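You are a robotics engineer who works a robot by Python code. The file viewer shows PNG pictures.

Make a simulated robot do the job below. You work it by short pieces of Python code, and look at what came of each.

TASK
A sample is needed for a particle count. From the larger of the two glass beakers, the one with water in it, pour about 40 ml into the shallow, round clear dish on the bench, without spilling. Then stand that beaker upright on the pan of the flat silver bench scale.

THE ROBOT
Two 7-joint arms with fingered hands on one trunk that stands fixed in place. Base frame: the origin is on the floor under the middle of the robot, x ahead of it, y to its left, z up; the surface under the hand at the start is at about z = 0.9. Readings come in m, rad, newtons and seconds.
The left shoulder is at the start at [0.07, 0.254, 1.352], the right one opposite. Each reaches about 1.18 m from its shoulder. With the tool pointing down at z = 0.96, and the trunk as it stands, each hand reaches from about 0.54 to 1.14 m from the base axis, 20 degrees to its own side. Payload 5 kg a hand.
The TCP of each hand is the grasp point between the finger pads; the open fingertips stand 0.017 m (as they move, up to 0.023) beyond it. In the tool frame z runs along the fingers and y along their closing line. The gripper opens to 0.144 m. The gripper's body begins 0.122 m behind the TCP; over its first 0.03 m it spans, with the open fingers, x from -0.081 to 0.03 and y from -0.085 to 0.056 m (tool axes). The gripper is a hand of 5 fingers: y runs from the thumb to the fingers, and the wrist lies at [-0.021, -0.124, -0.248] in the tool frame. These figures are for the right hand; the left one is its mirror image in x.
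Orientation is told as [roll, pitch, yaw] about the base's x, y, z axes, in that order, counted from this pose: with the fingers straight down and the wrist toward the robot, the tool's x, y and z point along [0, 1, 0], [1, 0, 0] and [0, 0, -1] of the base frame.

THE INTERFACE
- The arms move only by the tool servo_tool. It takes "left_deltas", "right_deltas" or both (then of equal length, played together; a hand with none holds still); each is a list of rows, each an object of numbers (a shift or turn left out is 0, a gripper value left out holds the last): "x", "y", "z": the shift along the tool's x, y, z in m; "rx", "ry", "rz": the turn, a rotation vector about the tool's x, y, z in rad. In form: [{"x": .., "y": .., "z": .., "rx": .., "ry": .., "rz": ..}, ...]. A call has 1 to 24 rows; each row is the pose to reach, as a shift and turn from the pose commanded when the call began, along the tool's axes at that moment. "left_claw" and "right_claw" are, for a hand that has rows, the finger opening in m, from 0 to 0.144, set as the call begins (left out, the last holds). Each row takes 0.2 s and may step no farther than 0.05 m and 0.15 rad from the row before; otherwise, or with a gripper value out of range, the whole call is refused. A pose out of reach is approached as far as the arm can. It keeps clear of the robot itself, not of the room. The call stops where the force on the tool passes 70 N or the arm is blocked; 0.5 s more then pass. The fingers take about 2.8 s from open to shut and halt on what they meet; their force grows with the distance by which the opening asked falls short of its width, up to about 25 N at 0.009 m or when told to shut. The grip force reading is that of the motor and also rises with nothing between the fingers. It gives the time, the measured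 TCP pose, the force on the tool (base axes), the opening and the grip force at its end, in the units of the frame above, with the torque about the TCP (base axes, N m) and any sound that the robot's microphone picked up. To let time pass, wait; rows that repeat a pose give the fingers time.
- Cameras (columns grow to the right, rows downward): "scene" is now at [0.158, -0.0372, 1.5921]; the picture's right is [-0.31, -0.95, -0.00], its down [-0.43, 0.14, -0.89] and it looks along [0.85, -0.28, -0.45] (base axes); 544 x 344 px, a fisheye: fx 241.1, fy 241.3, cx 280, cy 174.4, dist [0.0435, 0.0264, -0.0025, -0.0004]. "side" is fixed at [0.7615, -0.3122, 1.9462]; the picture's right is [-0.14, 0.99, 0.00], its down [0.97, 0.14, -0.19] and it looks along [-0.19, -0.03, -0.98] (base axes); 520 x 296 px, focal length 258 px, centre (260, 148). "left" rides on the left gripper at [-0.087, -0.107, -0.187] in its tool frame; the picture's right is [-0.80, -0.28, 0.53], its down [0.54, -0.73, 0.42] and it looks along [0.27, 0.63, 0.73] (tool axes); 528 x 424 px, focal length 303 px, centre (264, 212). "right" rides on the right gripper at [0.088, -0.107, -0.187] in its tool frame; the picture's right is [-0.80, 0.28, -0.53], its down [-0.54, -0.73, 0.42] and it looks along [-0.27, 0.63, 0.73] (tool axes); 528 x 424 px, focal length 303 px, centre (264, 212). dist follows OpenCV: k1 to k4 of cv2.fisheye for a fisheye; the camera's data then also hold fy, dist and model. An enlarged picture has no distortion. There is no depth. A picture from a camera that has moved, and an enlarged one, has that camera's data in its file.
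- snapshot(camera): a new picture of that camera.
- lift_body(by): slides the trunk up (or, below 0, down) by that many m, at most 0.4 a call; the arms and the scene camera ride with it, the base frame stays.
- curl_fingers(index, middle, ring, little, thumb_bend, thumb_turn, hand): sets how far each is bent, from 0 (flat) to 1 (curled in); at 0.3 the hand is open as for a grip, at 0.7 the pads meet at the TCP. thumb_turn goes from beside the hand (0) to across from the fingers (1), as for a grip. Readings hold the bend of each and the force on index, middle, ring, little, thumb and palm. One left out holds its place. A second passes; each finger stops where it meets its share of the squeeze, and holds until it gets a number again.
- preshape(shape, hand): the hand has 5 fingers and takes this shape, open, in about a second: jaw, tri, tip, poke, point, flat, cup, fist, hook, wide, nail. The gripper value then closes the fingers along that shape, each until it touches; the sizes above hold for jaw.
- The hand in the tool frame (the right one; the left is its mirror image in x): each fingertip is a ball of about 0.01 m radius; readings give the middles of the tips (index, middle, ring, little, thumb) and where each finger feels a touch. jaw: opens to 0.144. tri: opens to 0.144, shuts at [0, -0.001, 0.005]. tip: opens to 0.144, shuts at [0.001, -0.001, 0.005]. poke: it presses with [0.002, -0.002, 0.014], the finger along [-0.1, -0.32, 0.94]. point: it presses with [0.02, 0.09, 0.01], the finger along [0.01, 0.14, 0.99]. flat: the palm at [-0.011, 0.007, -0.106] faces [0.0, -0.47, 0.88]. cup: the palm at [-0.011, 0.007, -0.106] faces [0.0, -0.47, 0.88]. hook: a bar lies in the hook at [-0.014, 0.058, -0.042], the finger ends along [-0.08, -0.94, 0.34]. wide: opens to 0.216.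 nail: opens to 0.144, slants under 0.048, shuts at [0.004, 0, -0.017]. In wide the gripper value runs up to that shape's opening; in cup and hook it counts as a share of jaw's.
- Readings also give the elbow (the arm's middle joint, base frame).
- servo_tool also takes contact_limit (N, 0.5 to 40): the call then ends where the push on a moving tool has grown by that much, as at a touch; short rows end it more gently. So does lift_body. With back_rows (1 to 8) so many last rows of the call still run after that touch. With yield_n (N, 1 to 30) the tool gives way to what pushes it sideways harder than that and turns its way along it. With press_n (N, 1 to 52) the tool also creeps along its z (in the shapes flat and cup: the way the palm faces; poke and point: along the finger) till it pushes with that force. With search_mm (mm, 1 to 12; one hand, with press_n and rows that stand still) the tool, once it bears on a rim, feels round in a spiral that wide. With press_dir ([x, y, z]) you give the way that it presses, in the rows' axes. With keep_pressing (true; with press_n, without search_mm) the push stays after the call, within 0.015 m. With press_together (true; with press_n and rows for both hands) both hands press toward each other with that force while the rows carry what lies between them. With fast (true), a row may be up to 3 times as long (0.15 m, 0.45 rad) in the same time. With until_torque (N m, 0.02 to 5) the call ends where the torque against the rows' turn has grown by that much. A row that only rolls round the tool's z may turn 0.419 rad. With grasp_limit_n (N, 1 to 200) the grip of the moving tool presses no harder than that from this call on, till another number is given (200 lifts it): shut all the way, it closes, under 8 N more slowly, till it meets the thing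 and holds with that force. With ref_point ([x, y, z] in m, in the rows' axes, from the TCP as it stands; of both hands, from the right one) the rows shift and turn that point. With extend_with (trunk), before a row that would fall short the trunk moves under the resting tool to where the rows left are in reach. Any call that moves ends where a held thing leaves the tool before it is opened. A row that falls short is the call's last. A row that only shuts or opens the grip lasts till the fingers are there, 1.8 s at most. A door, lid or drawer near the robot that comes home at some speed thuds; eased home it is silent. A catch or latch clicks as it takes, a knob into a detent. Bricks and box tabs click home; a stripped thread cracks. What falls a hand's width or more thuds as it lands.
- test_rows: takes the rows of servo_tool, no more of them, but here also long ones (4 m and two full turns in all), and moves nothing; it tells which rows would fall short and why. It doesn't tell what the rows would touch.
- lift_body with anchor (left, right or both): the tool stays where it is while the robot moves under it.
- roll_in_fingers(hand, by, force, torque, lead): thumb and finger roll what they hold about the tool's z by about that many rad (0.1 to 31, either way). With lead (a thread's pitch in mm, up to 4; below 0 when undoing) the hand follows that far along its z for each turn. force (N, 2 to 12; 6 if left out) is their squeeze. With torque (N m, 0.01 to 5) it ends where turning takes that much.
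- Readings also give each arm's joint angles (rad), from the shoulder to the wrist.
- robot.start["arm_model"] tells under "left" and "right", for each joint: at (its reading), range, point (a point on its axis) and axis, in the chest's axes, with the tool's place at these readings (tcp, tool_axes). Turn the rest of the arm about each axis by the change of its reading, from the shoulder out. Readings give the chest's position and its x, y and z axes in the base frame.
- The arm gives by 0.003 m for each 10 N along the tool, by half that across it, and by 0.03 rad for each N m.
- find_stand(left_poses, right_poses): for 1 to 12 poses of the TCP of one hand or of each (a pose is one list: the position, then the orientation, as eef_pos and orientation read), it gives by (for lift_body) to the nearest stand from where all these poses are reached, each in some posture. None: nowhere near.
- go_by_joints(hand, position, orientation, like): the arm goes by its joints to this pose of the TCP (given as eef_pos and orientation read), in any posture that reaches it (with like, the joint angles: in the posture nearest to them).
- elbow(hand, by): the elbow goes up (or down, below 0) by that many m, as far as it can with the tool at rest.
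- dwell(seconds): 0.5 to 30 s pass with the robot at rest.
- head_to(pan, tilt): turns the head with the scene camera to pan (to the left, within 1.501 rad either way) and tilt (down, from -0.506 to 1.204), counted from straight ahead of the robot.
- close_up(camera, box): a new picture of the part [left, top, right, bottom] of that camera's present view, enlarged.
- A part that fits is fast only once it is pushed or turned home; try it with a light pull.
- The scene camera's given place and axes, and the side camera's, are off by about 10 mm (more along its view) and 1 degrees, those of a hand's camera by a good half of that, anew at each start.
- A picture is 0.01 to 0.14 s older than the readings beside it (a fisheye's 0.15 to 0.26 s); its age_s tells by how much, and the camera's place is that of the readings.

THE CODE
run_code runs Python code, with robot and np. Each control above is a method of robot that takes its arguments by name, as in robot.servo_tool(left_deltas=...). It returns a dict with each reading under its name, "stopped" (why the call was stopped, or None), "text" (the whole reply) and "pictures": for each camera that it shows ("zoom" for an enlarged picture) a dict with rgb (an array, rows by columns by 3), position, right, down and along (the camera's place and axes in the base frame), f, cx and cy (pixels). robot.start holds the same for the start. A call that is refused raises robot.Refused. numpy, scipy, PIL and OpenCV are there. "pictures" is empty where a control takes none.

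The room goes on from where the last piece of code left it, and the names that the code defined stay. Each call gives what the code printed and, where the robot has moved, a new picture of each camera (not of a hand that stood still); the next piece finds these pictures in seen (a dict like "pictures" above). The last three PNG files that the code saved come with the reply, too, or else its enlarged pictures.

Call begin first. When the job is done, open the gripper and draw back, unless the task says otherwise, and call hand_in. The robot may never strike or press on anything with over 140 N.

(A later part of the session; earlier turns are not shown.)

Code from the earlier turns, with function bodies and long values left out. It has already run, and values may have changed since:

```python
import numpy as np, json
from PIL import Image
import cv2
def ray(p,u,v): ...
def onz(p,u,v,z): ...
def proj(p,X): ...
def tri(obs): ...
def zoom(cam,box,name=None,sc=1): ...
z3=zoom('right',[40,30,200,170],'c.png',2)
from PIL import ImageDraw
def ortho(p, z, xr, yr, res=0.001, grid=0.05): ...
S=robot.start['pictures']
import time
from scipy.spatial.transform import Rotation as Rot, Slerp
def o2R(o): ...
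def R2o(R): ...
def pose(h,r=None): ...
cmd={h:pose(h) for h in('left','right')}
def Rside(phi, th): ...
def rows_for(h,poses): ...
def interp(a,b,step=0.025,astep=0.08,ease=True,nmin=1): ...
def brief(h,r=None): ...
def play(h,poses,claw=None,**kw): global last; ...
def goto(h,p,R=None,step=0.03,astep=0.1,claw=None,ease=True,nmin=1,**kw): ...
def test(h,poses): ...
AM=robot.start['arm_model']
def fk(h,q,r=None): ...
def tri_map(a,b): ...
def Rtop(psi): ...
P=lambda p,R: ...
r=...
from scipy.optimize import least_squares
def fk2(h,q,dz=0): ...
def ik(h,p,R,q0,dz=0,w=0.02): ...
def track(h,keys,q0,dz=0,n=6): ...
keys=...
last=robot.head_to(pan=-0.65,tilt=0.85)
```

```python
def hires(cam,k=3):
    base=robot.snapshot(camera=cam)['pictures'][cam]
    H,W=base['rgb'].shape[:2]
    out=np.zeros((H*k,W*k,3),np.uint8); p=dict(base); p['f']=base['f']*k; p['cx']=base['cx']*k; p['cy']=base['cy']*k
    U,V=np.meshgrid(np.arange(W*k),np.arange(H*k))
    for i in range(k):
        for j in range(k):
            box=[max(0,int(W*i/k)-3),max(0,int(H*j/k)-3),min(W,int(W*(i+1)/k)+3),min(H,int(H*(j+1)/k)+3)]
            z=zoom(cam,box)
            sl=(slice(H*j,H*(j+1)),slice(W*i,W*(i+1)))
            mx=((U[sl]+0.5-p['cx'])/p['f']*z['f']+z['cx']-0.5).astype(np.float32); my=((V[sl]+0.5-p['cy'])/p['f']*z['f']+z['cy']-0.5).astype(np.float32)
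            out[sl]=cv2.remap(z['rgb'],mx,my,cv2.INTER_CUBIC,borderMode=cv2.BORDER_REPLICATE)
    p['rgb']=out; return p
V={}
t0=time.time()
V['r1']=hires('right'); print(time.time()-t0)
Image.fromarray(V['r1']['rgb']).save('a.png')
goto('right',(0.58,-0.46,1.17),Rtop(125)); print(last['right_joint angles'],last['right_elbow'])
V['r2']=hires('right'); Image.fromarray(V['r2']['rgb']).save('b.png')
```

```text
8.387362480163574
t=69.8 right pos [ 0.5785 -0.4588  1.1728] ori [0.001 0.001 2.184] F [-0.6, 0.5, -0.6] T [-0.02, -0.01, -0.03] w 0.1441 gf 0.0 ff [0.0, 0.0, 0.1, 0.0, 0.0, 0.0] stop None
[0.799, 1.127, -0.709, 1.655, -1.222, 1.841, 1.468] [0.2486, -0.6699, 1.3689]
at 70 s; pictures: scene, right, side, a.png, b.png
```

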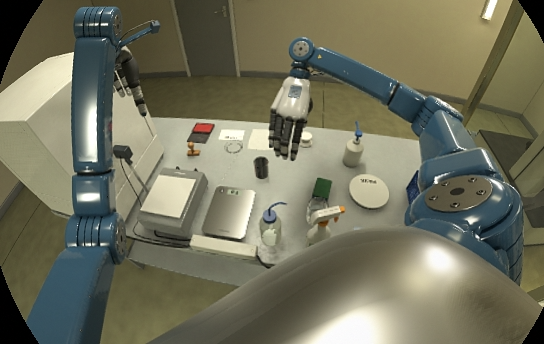

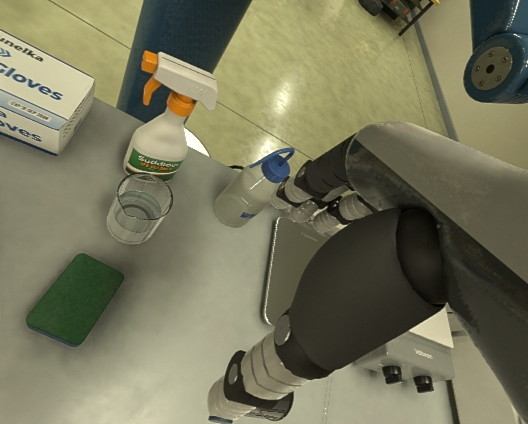

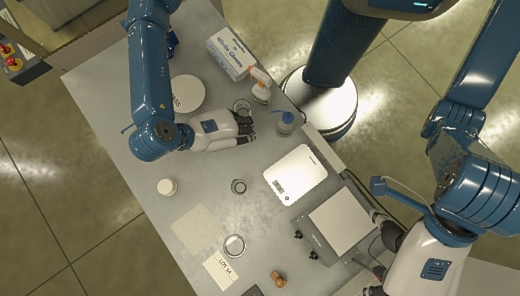

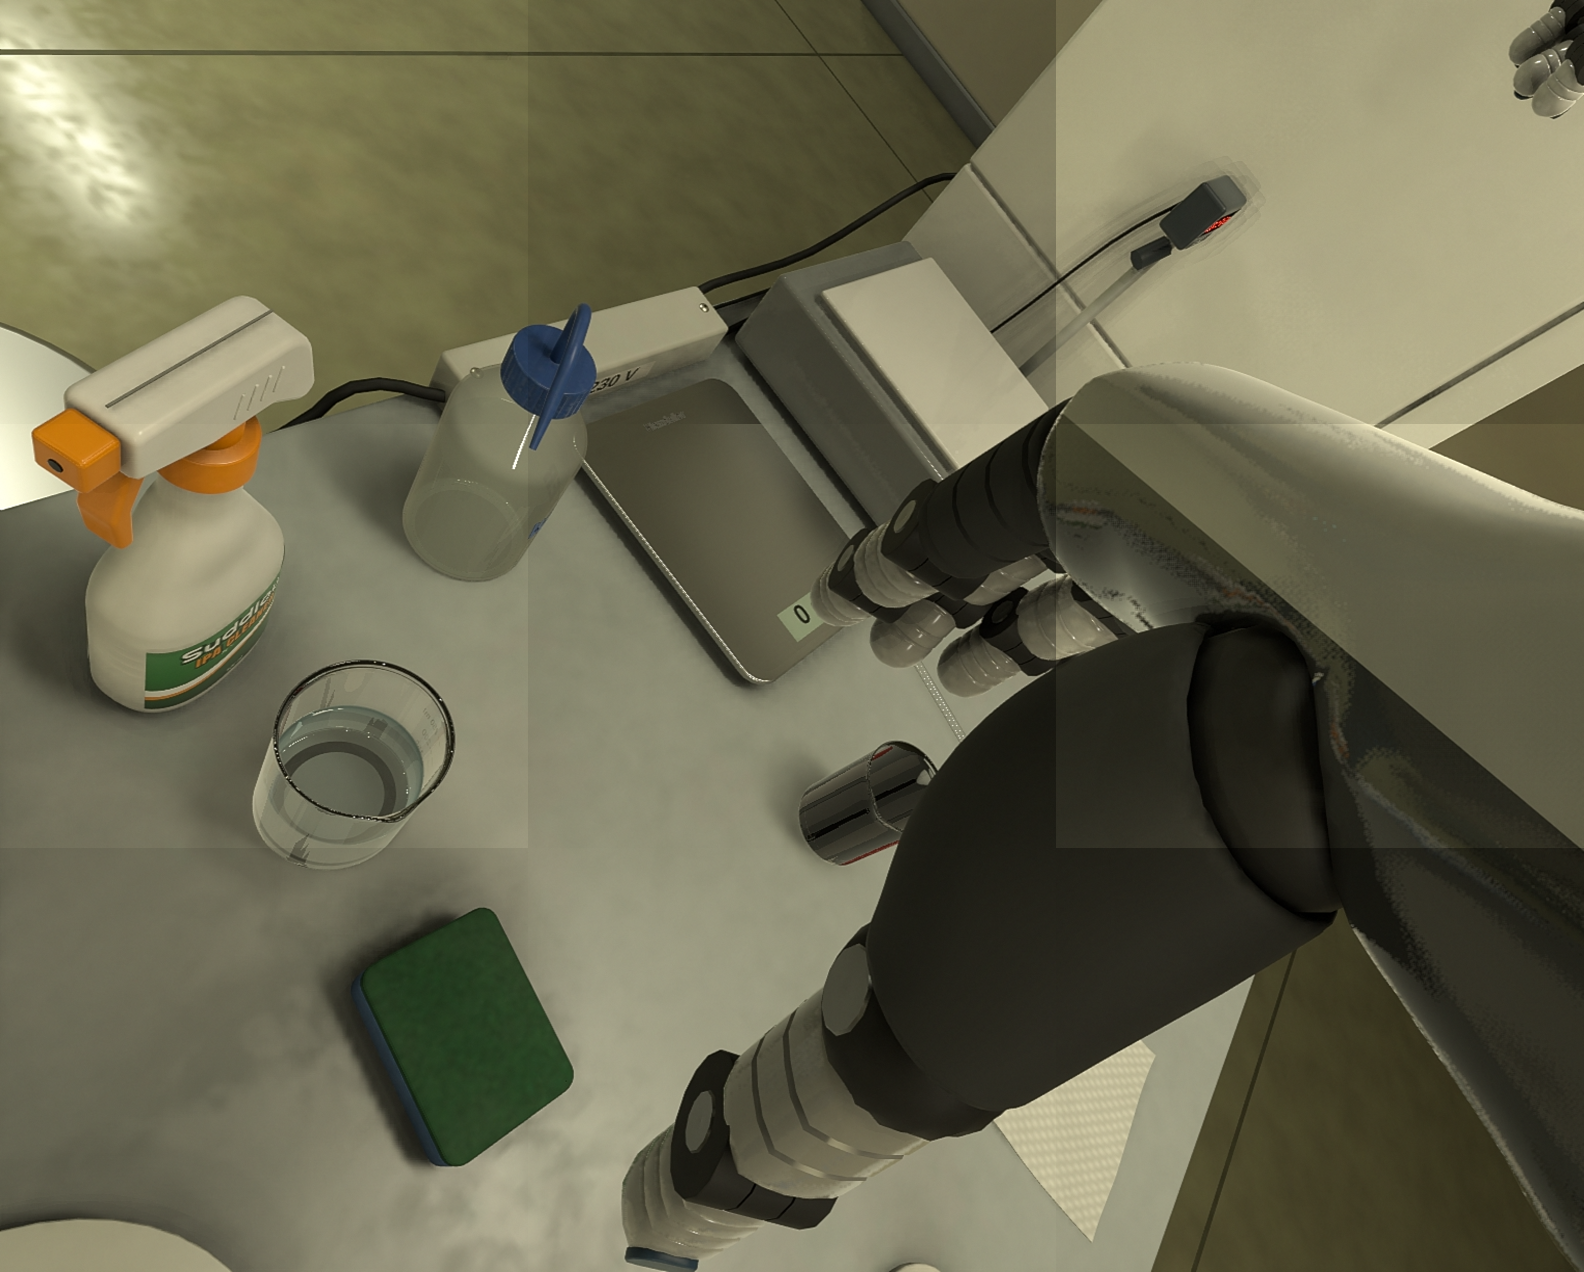

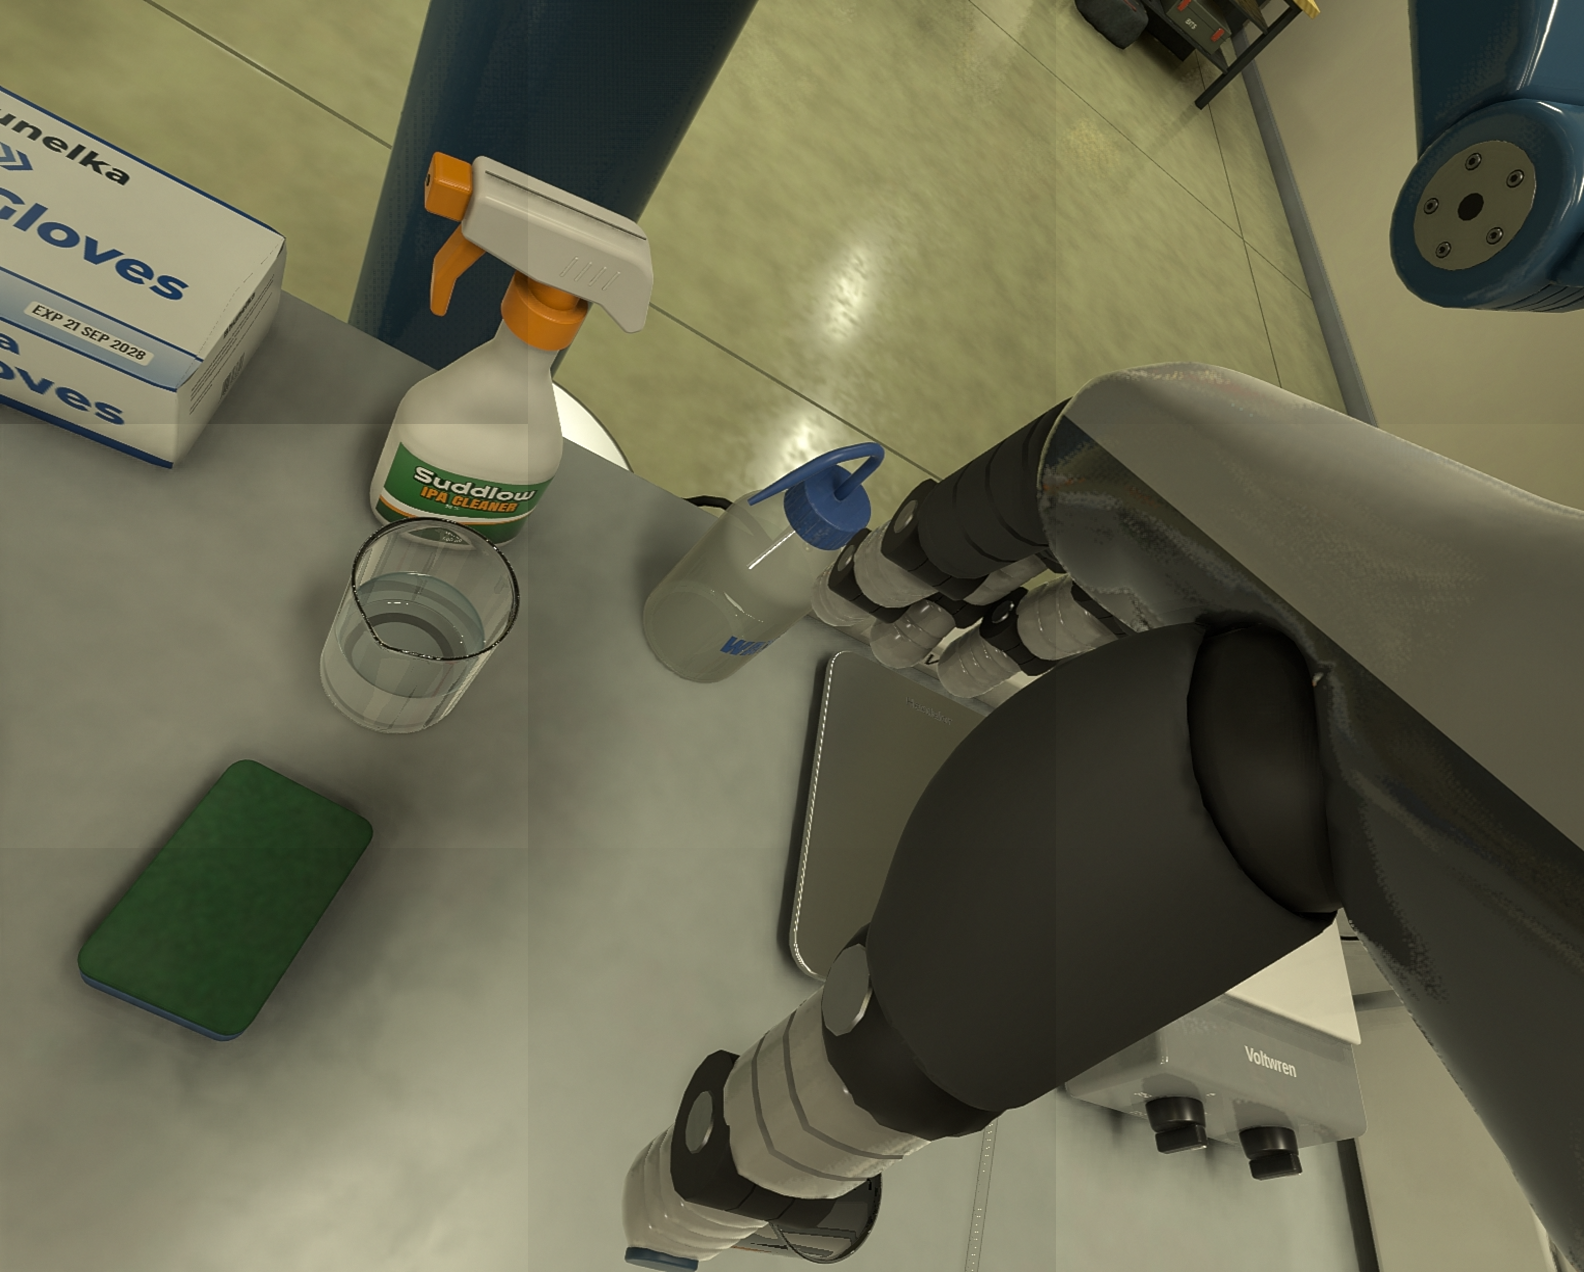

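```python
goto('right',(0.50,-0.55,1.22),Rtop(70))
goto('right',(0.40,-0.56,1.24),Rtop(15)); print(last['right_joint angles'],last['right_elbow'])
V['r3']=hires('right'); Image.fromarray(V['r3']['rgb']).save('a.png')
goto('right',(0.62,-0.52,1.22),Rtop(15))
goto('right',(0.88,-0.47,1.06),Rtop(15)); print(last['right_joint angles'],last['right_elbow'])
V['r4']=hires('right'); Image.fromarray(V['r4']['rgb']).save('b.png')
```

```text
t=73.3 right pos [ 0.4987 -0.5487  1.221 ] ori [0.    0.003 1.223] F [0.8, 0.0, -0.2] T [0.01, -0.02, 0.0] w 0.1441 gf 0.1 ff [0.1, 0.1, 0.0, 0.0, 0.1, 0.0] stop None
t=76.9 right pos [ 0.3986 -0.5592  1.2424] ori [-0.002  0.001  0.264] F [-1.0, 0.0, 0.3] T [0.02, 0.01, 0.01] w 0.1441 gf 0.1 ff [0.0, 0.1, 0.0, 0.0, 0.0, 0.1] stop None
[0.401, 2.358, -1.028, 2.36, -0.679, 0.162, 2.426] [-0.0371, -0.6038, 1.7953]
t=79.8 right pos [ 0.6191 -0.5195  1.2221] ori [-0.002  0.003  0.264] F [-0.1, -0.2, 0.2] T [0.0, 0.03, 0.02] w 0.1441 gf 0.0 ff [0.0, 0.0, 0.0, 0.0, 0.0, 0.0] stop None
STOP/short None 0.017057842770995445 0.0031380077966461
clock: 83.8
left_eef_pos: [0.8336, -0.0598, 1.3763]
left_orientation: [0.0, 0.002, 0.001]
left_contact_force: [-0.2, 0.2, -0.7]
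left_wrist_torque: [0.02, 0.07, 0.0]
left_grip_width: 0.1437
left_finger_force: 0.1
left_shape: jaw
left_bend: [0.3, 0.3, 0.3, 0.3, 0.3, 0.97]
left_finger forces: [0.0, 0.1, 0.0, 0.1, 0.0, 0.1]
left_fingertips: [[-0.0088, 0.0808, 0.005], [0.0154, 0.0824, 0.0063], [0.0382, 0.0837, 0.0008], [0.0614, 0.0799, -0.0261], [-0.0002, -0.0829, 0.0033]]
left_joint angles: [1.058, -0.175, -0.445, 1.515, 0.028, -1.955, 0.487]
left_elbow: [0.4839, 0.1556, 1.3075]
right_eef_pos: [0.
t=83.8 right pos [ 0.8664 -0.472   1.0701] ori [-0.002  0.001  0.264] F [0.0, -0.1, -0.9] T [0.01, -0.02, -0.01] w 0.1441 gf 0.0 ff [0.0, 0.0, 0.0, 0.1, 0.0, 0.0] stop None
[-1.141, 2.545, 0.183, 1.353, 0.424, 0.15, 1.888] [0.441, -0.5089, 1.6354]
at 84 s; pictures: scene, right, side, a.png, b.png
```

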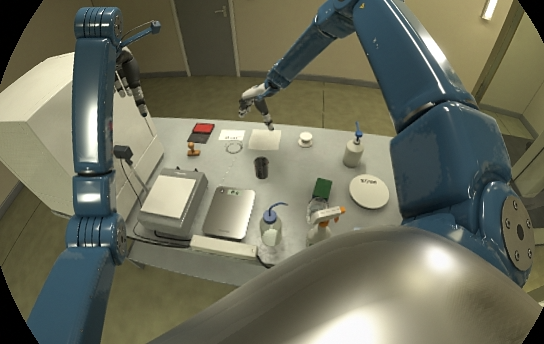

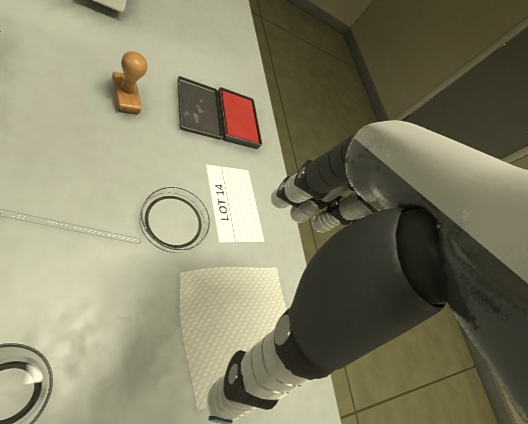

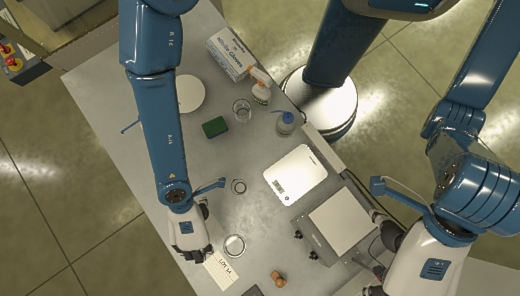

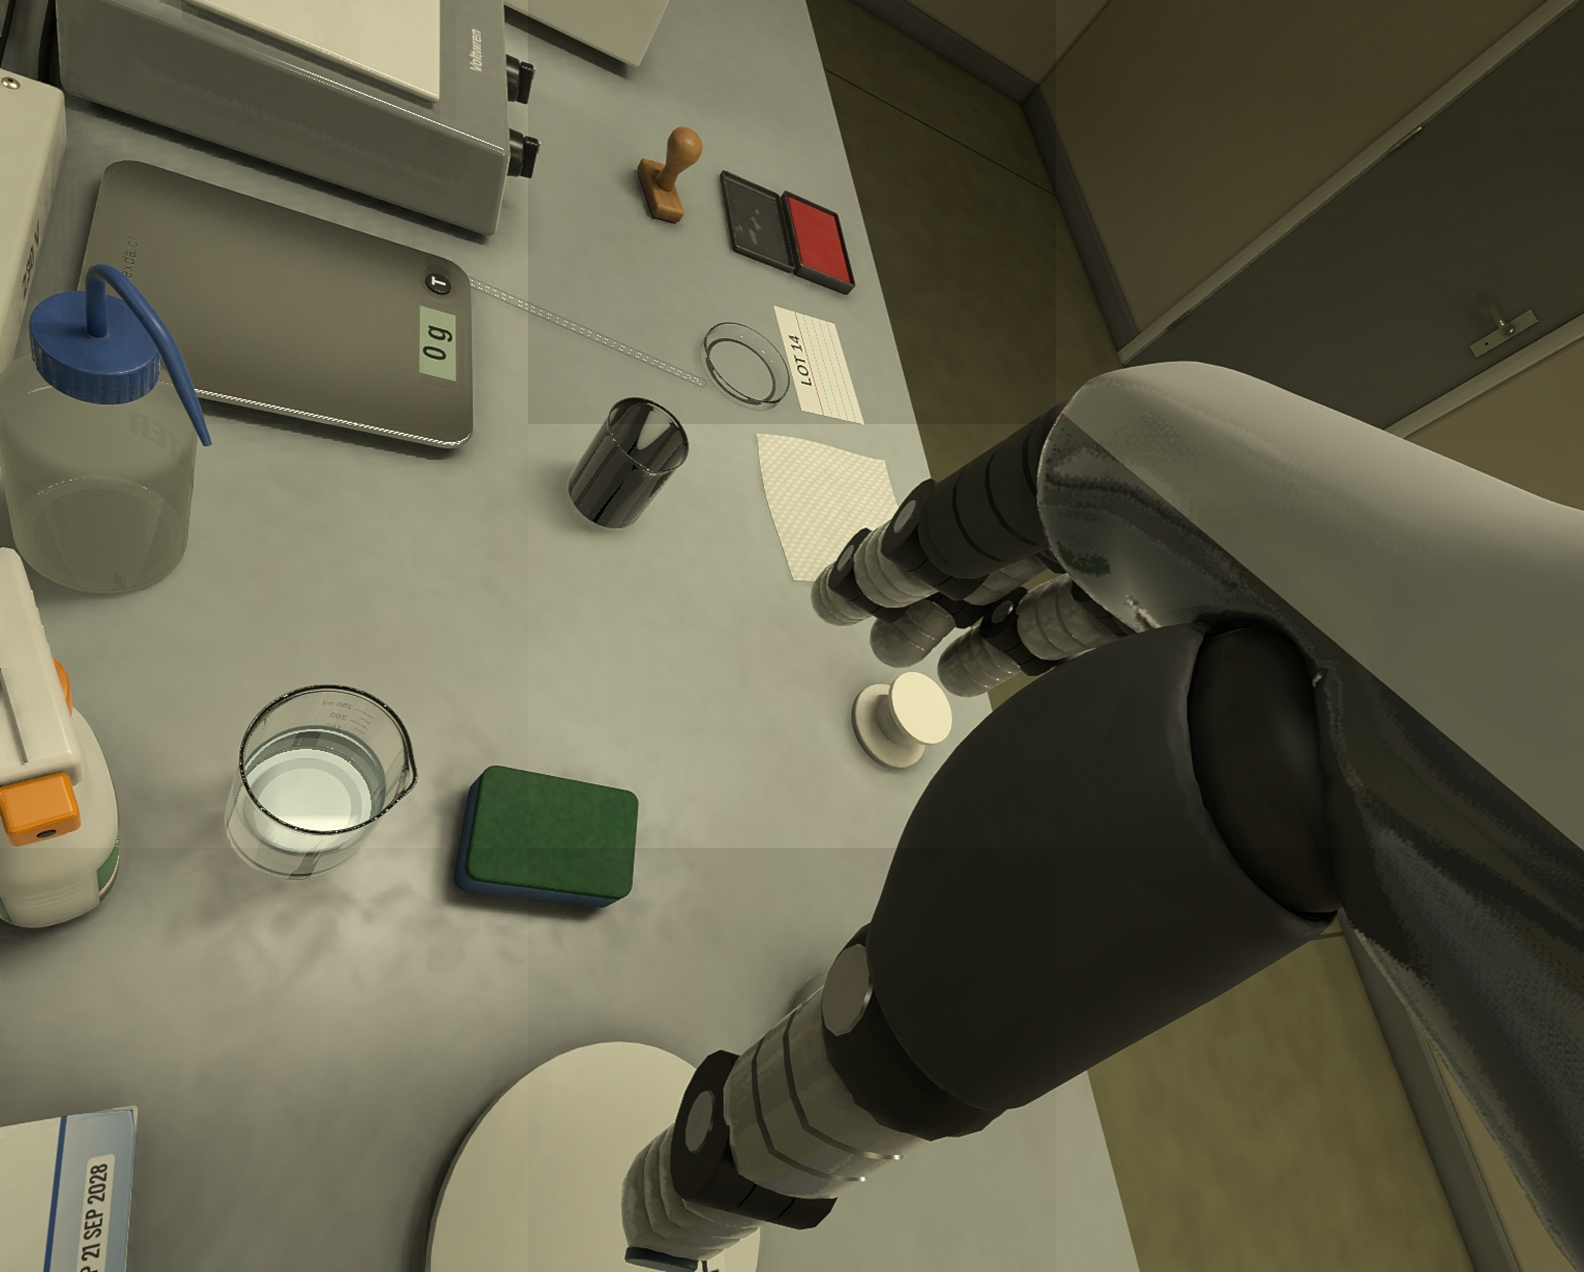

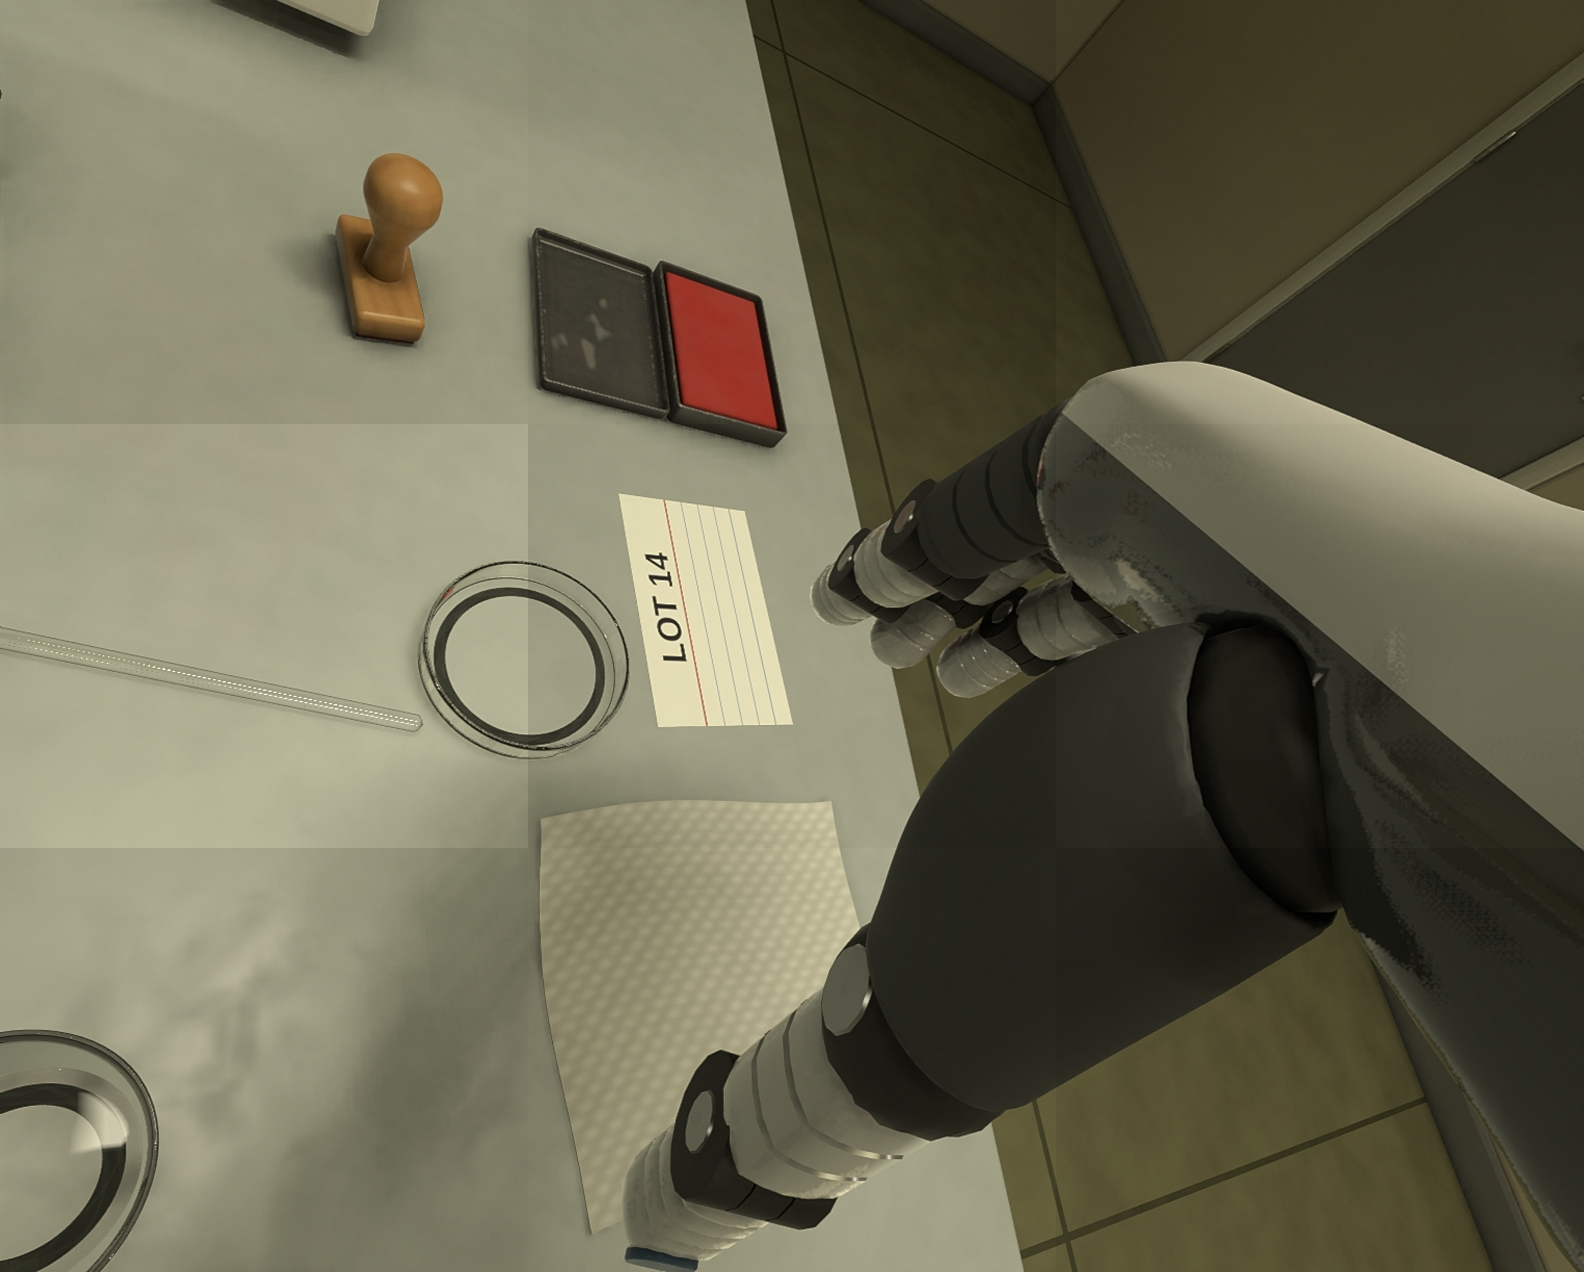

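```python
goto('right',(0.82,-0.50,1.12),Rtop(15))
last=robot.elbow(hand='right',by=-0.2); brief('right'); print(last['right_joint angles'],last['right_elbow'])
goto('right',(0.93,-0.40,1.08),Rtop(75)); print(last['right_joint angles'],last['right_elbow'])
V['r5']=hires('right'); Image.fromarray(V['r5']['rgb']).save('a.png')
```

```text
t=85.6 right pos [ 0.8191 -0.4989  1.1193] ori [-0.004 -0.002  0.257] F [-0.1, -0.7, 0.2] T [0.0, -0.04, 0.02] w 0.1441 gf 0.1 ff [0.0, 0.1, 0.0, 0.0, 0.0, 0.0] stop None
t=87.7 right pos [ 0.8199 -0.5001  1.1213] ori [-0.004  0.     0.255] F [-0.9, 0.5, 0.4] T [0.02, 0.0, 0.02] w 0.1441 gf 0.0 ff [0.0, 0.0, 0.0, 0.1, 0.1, 0.0] stop None
[-0.993, 2.351, 0.255, 1.513, -0.735, 0.164, 2.875] [0.3705, -0.5819, 1.6593]
STOP/short None 0.09118360598265461 0.6260120708151148
clock: 90.7
left_eef_pos: [0.8336, -0.0596, 1.3761]
left_orientation: [0.0, 0.002, 0.001]
left_contact_force: [0.4, 0.4, -0.1]
left_wrist_torque: [0.02, 0.03, -0.01]
left_grip_width: 0.1437
left_finger_force: 0.0
left_shape: jaw
left_bend: [0.3, 0.3, 0.3, 0.3, 0.3, 0.97]
left_finger forces: [0.0, 0.0, 0.1, 0.0, 0.0, 0.0]
left_fingertips: [[-0.0088, 0.0808, 0.005], [0.0154, 0.0824, 0.0063], [0.0382, 0.0837, 0.0008], [0.0614, 0.0799, -0.0261], [-0.0002, -0.0829, 0.0033]]
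left_joint angles: [1.061, -0.176, -0.443, 1.513, 0.03, -1.958, 0.485]
left_elbow: [0.4808, 0.1567, 1.3052]
right_eef_pos: [0.
t=90.7 right pos [ 0.864  -0.4582  1.1039] ori [-0.001 -0.004  0.683] F [1.7, -0.4, 0.2] T [-0.02, -0.02, 0.0] w 0.1441 gf 0.2 ff [0.0, 0.0, 0.0, 0.1, 0.0, 0.0] stop None
[-1.131, 2.546, 0.178, 1.237, 0.417, 0.508, 1.58] [0.4393, -0.5099, 1.633]
at 91 s; pictures: scene, right, side, a.png
```

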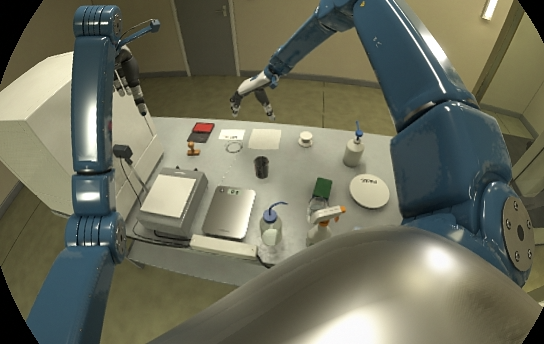

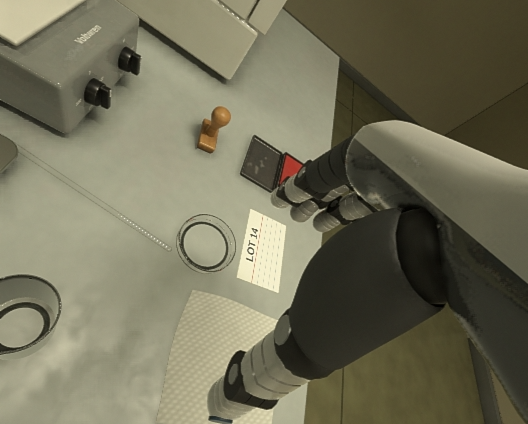

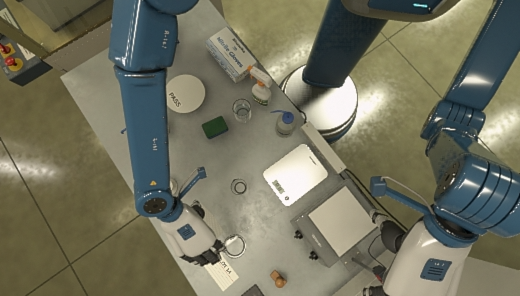

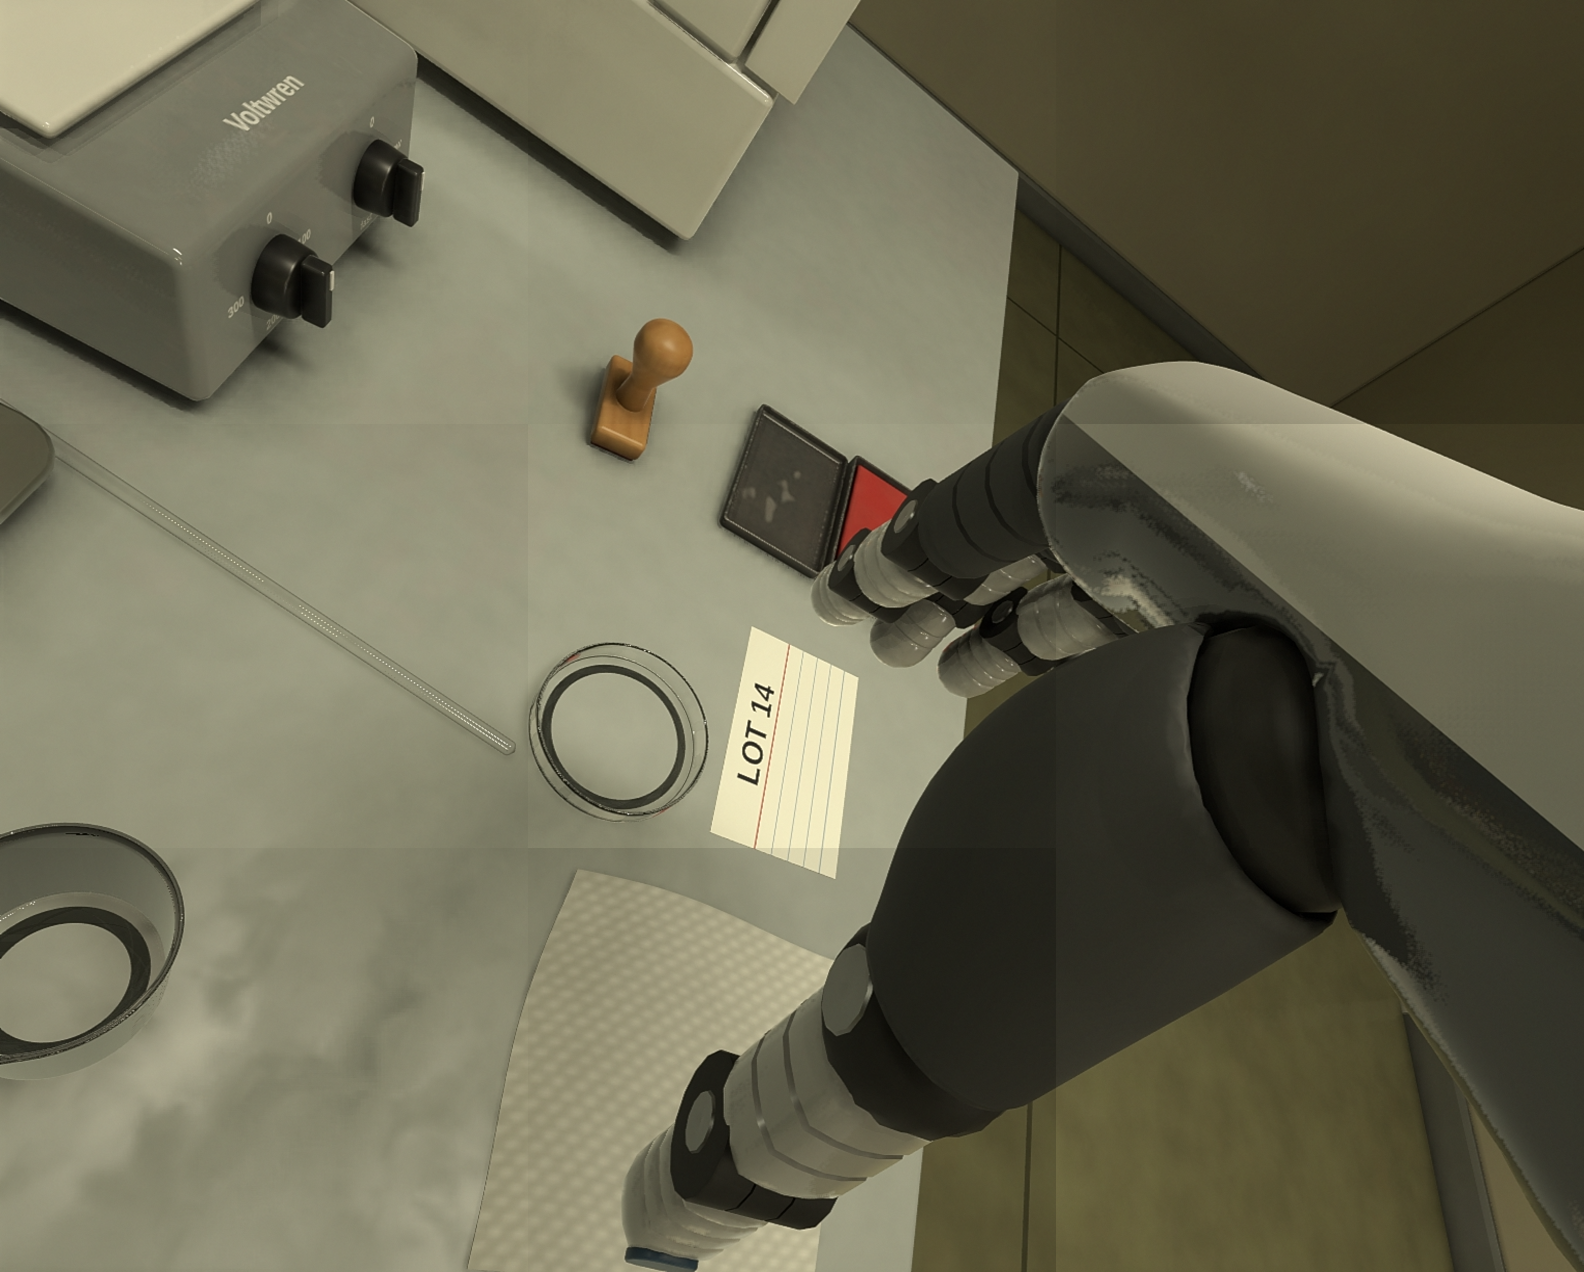

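```python
goto('right',(0.75,-0.55,1.30),Rtop(30))
q,e=ik('right',np.array([0.72,-0.55,1.30]),Rtop(30),np.array([0.8,0.9,-0.8,1.7,-0.3,0.8,1.0])); print(q,e,fk('right',q)[0][3])
for q0 in ([0.8,0.9,-0.8,1.7,0.3,-0.8,1.0],[1.0,0.7,-0.8,1.7,0.5,-1.2,0.5],[0.8,0.9,-0.8,1.7,-1.3,1.3,2.0]):
    q,e=ik('right',np.array([0.72,-0.55,1.30]),Rtop(30),np.array(q0)); print(q,e,fk('right',q)[0][3])
V['z3']=z3
obs={
'noz':dict(r1=(55,465),r2=(428,179),r3=(46,832)),
'wtip':dict(r1=(534,448),r2=(750,502),r3=(208,445)),
'gr1':dict(r1=(106,406),r2=(486,172),r3=(25,762)),
'gr2':dict(r1=(272,311),r2=(646,238)),
'screw':dict(r1=(704,307),r3=(10,83)),
'hot':dict(r3=(438,99),r5=(49,135)),
'A':dict(r3=(774,306),r4=(619,493),r5=(752,626),z3=(373.5,49.5)),
'B':dict(r3=(835,323),r4=(745,511),r5=(858,678),z3=(465.5,64)),
'C':dict(r3=(864,424),r4=(793,724),r5=(835,879),z3=(525.5,191.5)),
'D':dict(r3=(801,410),r4=(658,727),r5=(711,831),z3=(434.5,186)),
't1':dict(r3=(757,433),r4=(541,818),r5=(577,869),z3=(373,227.5)),
't2':dict(r1=(1093,1242),r3=(793,580),r4=(592,1234),r5=(468,1268),z3=(454.5,415.5)),
't3':dict(r3=(885,461),r4=(831,801)),
'rod':dict(r3=(703,383),r4=(422,724),r5=(514,749),z3=(285.5,170.5)),
'box':dict(r2=(177,389),r3=(137,1107)),
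'stamp':dict(r3=(684,145),r4=(403,192),r5=(663,349)),
'zero':dict(r1=(801,614),r3=(437,352)),
}
def corr(p,c):
    M=np.stack([p['right'],p['down'],p['along']],1); U_,_,Vt=np.linalg.svd(M); M=U_@Vt
    q=dict(p); q['position']=np.array(p['position'])+M@c[:3]; M2=M@Rot.from_rotvec(c[3:6]).as_matrix()
    q['right'],q['down'],q['along']=M2.T; return q
def camof(v): return 'side' if v.startswith('s') else ('left' if v.startswith('l') else 'right')
def BA(obs,cams=('right',)):
    names=list(obs); X0=np.array([tri([(V[v],*uv) for v,uv in obs[n].items()])[0] for n in names]); nc=len(cams)
    def res(x):
        C={c:x[6*i:6*i+6] for i,c in enumerate(cams)}; X=x[6*nc:].reshape(-1,3); r=[]
        Vc={v:corr(V[v],C[camof(v)]) for v in set(v for n in names for v in obs[n])}
        for n,Xi in zip(names,X):
            for v,uv in obs[n].items(): r+=list((proj(Vc[v],Xi)[0]-uv)/1.5)
        for c in cams: r+=list(C[c][:3]/0.008)+list(C[c][3:]/0.012)
        return np.array(r)
    s=least_squares(res,np.concatenate([np.zeros(6*nc),X0.ravel()]),loss='soft_l1',x_scale=0.01)
    C={c:s.x[6*i:6*i+6] for i,c in enumerate(cams)}; X=dict(zip(names,s.x[6*nc:].reshape(-1,3)))
    print(C,'rms',np.sqrt(np.mean(s.fun**2))*1.5)
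    for n in names: print(n,X[n],{v:(proj(corr(V[v],C[camof(v)]),X[n])[0]-uv).round(1).tolist() for v,uv in obs[n].items()})
    return C,X
CAL,XP=BA(obs)
```

```text
t=93.7 right pos [ 0.7505 -0.551   1.3005] ori [-0.007 -0.004  0.523] F [0.3, 0.1, 0.6] T [-0.02, 0.0, 0.0] w 0.1441 gf 0.1 ff [0.0, 0.0, 0.1, 0.2, 0.0, 0.1] stop None
[ 1.102   1.3328 -0.905   1.632  -1.4903  1.161   2.8521] 0.0008353981677400958 [ 0.2048 -0.7026  1.4603]
[ 0.79    1.2202 -0.4595  1.6322  1.5155 -1.3155 -0.2866] 0.000598634432251969 [ 0.2193 -0.6885  1.4019]
[ 0.7351  1.1736 -0.3567  1.6321  1.4691 -1.37   -0.2912] 0.0004501602441068685 [ 0.2259 -0.6811  1.3823]
[ 0.9271  1.2877 -0.6712  1.6321 -1.5515  1.2295  2.8561] 0.00029272511161786255 [ 0.2104 -0.6976  1.4339]
{'right': array([-0.0026,  0.002 , -0.002 , -0.0007,  0.0008,  0.0074])} rms 21.66224672955942
noz [ 0.3091 -0.4197  1.1094] {'r1': [5.5, 0.4], 'r2': [-0.6, -1.0], 'r3': [-0.8, 0.7]}
wtip [ 0.4477 -0.3172  1.0651] {'r1': [0.7, 0.9], 'r2': [-0.3, -0.5], 'r3': [-0.5, -0.3]}
gr1 [ 0.3163 -0.4037  1.1211] {'r1': [4.6, 1.3], 'r2': [-1.5, -1.7], 'r3': [-1.5, -0.2]}
gr2 [ 0.3435 -0.3422  1.1163] {'r1': [0.3, -0.6], 'r2': [-0.8, 0.3]}
screw [ 0.5877 -0.0106  0.9372] {'r1': [0.8, -0.4], 'r3': [-0.3, 0.6]}
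hot [ 0.7816 -0.132   0.9969] {'r3': [-0.0, 1.4], 'r5': [0.1, -0.6]}
A [ 1.0515 -0.3451  0.8977] {'r3': [-0.9, -0.4], 'r4': [-0.6, 0.3], 'r5': [0.6, 0.3], 'z3': [0.5, -0.4]}
B [ 1.1067 -0.3955  0.8998] {'r3': [-0.6, 0.5], 'r4': [-0.5, 0.5], 'r5': [0.7, -0.2], 'z3': [0.4, -0.7]}
C [ 1.0244 -0.4912  0.8983] {'r3': [-0.3, 0.3], 'r4': [-0.4, 0.5], 'r5': [0.3, -0.5], 'z3': [0.7, -0.3]}
D [ 0.9677 -0.4412  0.8975] {'r3': [-0.1, 0.4], 'r4': [-0.3, -0.4], 'r5': [-0.3, 0.3], 'z3': [0.8, -0.4]}
t1 [ 0.8965 -0.4313  0.8982] {'r3': [-1.4, 0.7], 'r4': [-0.6, 1.0], 'r5': [1.3, -0.5], 'z3': [0.6, -0.9]}
t2 [ 0.8002 -0.5438  0.8988] {'r1': [-145.6, -176.7], 'r3': [0.1, 1.3], 'r4': [0.2, 0.8], 'r5': [0.6, -0.6], 'z3': [2.3, -0.6]}
t3 [ 1.0072 -0.5305  0.8984] {'r3': [-0.8, -0.1], 'r4': [0.4, 0.1]}
rod [ 0.8901 -0.3708  0.9004] {'r3': [1.5, 1.5], 'r4': [-1.6, -0.7], 'r5': [0.6, 0.9], 'z3': [-0.1, -0.4]}
box [ 0.2822 -0.4877  0.9605] {'r2': [-0.5, 0.0], 'r3': [-0.3, -0.5]}
stamp [ 1.0306 -0.1983  0.9601] {'r3': [0.2, 0.3], 'r4': [-0.6, 0.3], 'r5': [0.8, -0.3]}
zero [ 0.6852 -0.2534  0.9193] {'r1': [2.2, -0.8], 'r3': [-0.5, 2.3]}
at 94 s; pictures: scene, right, side
```

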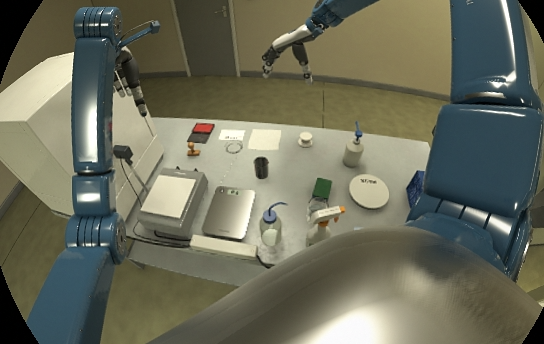

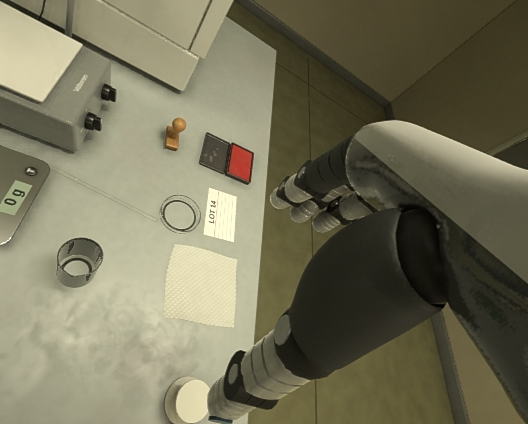

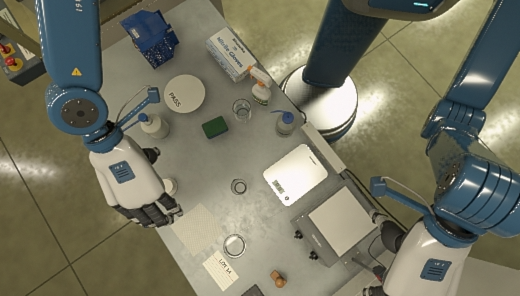

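```python
del obs['t2']['r1']
CAL,XP=BA(obs)
def C_(v): return corr(V[v],CAL[camof(v)])
def circ(c,r,n=200,R=np.eye(3)):
    a=np.linspace(0,2*np.pi,n); return np.array(c)+r*np.stack([np.cos(a),np.sin(a),0*a],1)@R.T
def fitcirc(data,x0):
    def res(x):
        r=[]
        for v,pts in data.items():
            for uv in pts:
                P=onz(C_(v),*uv,x[2]); r.append(np.hypot(P[0]-x[0],P[1]-x[1])-x[3])
        return np.array(r)
    s=least_squares(res,x0); print(s.x,'rms',np.sqrt(np.mean(s.fun**2))); return s.x
rim=fitcirc({'r1':[(362,660),(275,735),(453,738),(300,682),(425,680),(300,793),(335,812)],'r2':[(425,518),(353,575),(518,597),(375,535),(490,543),(495,643),(460,658)],'r3':[(330,686),(241,755),(270,705),(385,708),(265,812),(320,832)]},[0.42,-0.44,0.99,0.035])
sp,e=tri([(C_('r1'),392,821),(C_('r2'),381,646),(C_('r3'),416,782)]); print(sp,e,np.degrees(np.arctan2(sp[1]-rim[1],sp[0]-rim[0])),np.hypot(*(sp-rim[:3])[:2]))
dish=fitcirc({'r4':[(515,562),(425,645),(628,662),(535,748),(452,583),(595,590)],'r5':[(612,643),(537,722),(707,737),(630,814),(562,664),(680,671)],'r3':[(730,322),(704,347),(789,380),(765,404)]},[0.94,-0.38,0.915,0.045])
def crop(p,box,sc,curves=(),pts=()):
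    im=Image.fromarray(p['rgb']).crop(box); im=im.resize((int(im.width*sc),int(im.height*sc)),Image.BICUBIC); d=ImageDraw.Draw(im)
    for c,col in curves:
        uv=(proj(p,c)-box[:2])*sc
        for u,v in uv[::2]: d.ellipse([u-1,v-1,u+1,v+1],fill=col)
    for P in pts:
        u,v=(proj(p,P)[0]-box[:2])*sc; d.line([u-6,v,u+6,v],fill='yellow'); d.line([u,v-6,u,v+6],fill='yellow')
    return im
def hcat(ims):
    o=Image.new('RGB',(sum(i.width for i in ims),max(i.height for i in ims))); x=0
    for i in ims: o.paste(i,(x,0)); x+=i.width
    return o
cv_=[(circ(rim[:3],rim[3]),'red'),(circ([rim[0],rim[1],0.898],rim[3]),'lime'),(circ([rim[0],rim[1],0.94],rim[3]-0.002),'cyan')]
hcat([crop(C_('r1'),(235,640,475,890),2.6,cv_),crop(C_('r2'),(300,500,540,750),2.6,cv_),crop(C_('r3'),(205,665,445,915),2.6,cv_)]).save('a.png')
cv_=[(circ(dish[:3],dish[3]),'red'),(circ([dish[0],dish[1],0.898],dish[3]),'lime')]
hcat([crop(C_('r4'),(405,540,645,780),2.6,cv_),crop(C_('r5'),(500,610,740,850),2.6,cv_),crop(C_('r3'),(685,305,805,425),5.2,cv_)]).save('b.png')
```

```text
{'right': array([-0.0029,  0.0019, -0.0028, -0.0021,  0.0013,  0.0075])} rms 1.011282572233147
noz [ 0.3085 -0.4195  1.1086] {'r1': [5.6, 0.2], 'r2': [-0.5, -0.8], 'r3': [-0.7, 0.9]}
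wtip [ 0.4477 -0.3167  1.0641] {'r1': [0.6, 0.6], 'r2': [-0.5, -0.4], 'r3': [-0.5, -0.4]}
gr1 [ 0.3158 -0.4034  1.1204] {'r1': [4.8, 1.1], 'r2': [-1.3, -1.5], 'r3': [-1.3, -0.1]}
gr2 [ 0.3431 -0.3419  1.1156] {'r1': [0.3, -0.7], 'r2': [-0.9, 0.3]}
screw [ 0.5888 -0.0088  0.9348] {'r1': [0.6, -0.3], 'r3': [-0.2, 0.5]}
hot [ 0.7812 -0.1324  0.997 ] {'r3': [-0.0, 0.8], 'r5': [0.1, -0.4]}
A [ 1.0519 -0.3453  0.8967] {'r3': [-1.3, -0.7], 'r4': [-0.3, 0.5], 'r5': [0.5, 0.1], 'z3': [0.6, -0.2]}
B [ 1.1074 -0.396   0.8986] {'r3': [-0.9, 0.2], 'r4': [-0.3, 0.6], 'r5': [0.5, -0.3], 'z3': [0.6, -0.5]}
C [ 1.0244 -0.4918  0.8976] {'r3': [-0.5, 0.1], 'r4': [-0.2, 0.6], 'r5': [0.1, -0.7], 'z3': [1.0, -0.2]}
D [ 0.9675 -0.4416  0.8969] {'r3': [-0.4, 0.2], 'r4': [0.0, -0.3], 'r5': [-0.5, 0.1], 'z3': [1.0, -0.3]}
t1 [ 0.896  -0.4316  0.8977] {'r3': [-1.8, 0.5], 'r4': [-0.4, 1.2], 'r5': [1.0, -0.7], 'z3': [0.6, -0.7]}
t2 [ 0.7993 -0.544   0.8987] {'r3': [-0.4, 1.0], 'r4': [0.0, 0.8], 'r5': [-0.2, -1.4], 'z3': [2.2, -0.4]}
t3 [ 1.0072 -0.5313  0.8975] {'r3': [-1.1, -0.1], 'r4': [0.5, 0.1]}
rod [ 0.8898 -0.3711  0.9   ] {'r3': [1.1, 1.2], 'r4': [-1.1, -0.5], 'r5': [0.5, 0.6], 'z3': [-0.1, -0.4]}
box [ 0.2814 -0.4877  0.9589] {'r2': [-0.6, 0.0], 'r3': [-0.3, -0.5]}
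stamp [ 1.0301 -0.1987  0.9601] {'r3': [-0.0, -0.4], 'r4': [-0.3, 0.7], 'r5': [0.5, -0.5]}
zero [ 0.6868 -0.2526  0.9168] {'r1': [2.0, -0.8], 'r3': [-0.5, 2.1]}
[ 0.4161 -0.4334  0.986   0.0352] rms 0.0005411033214350824
[ 0.4341 -0.468   0.9852] [0.0021588533022702545, 0.000881544561116823, 0.0014444294588004906] -62.569371647903445 0.039031096458958275
[ 0.943  -0.3795  0.9092  0.0442] rms 0.0007755077210392148
at 94 s; pictures: a.png, b.png
```

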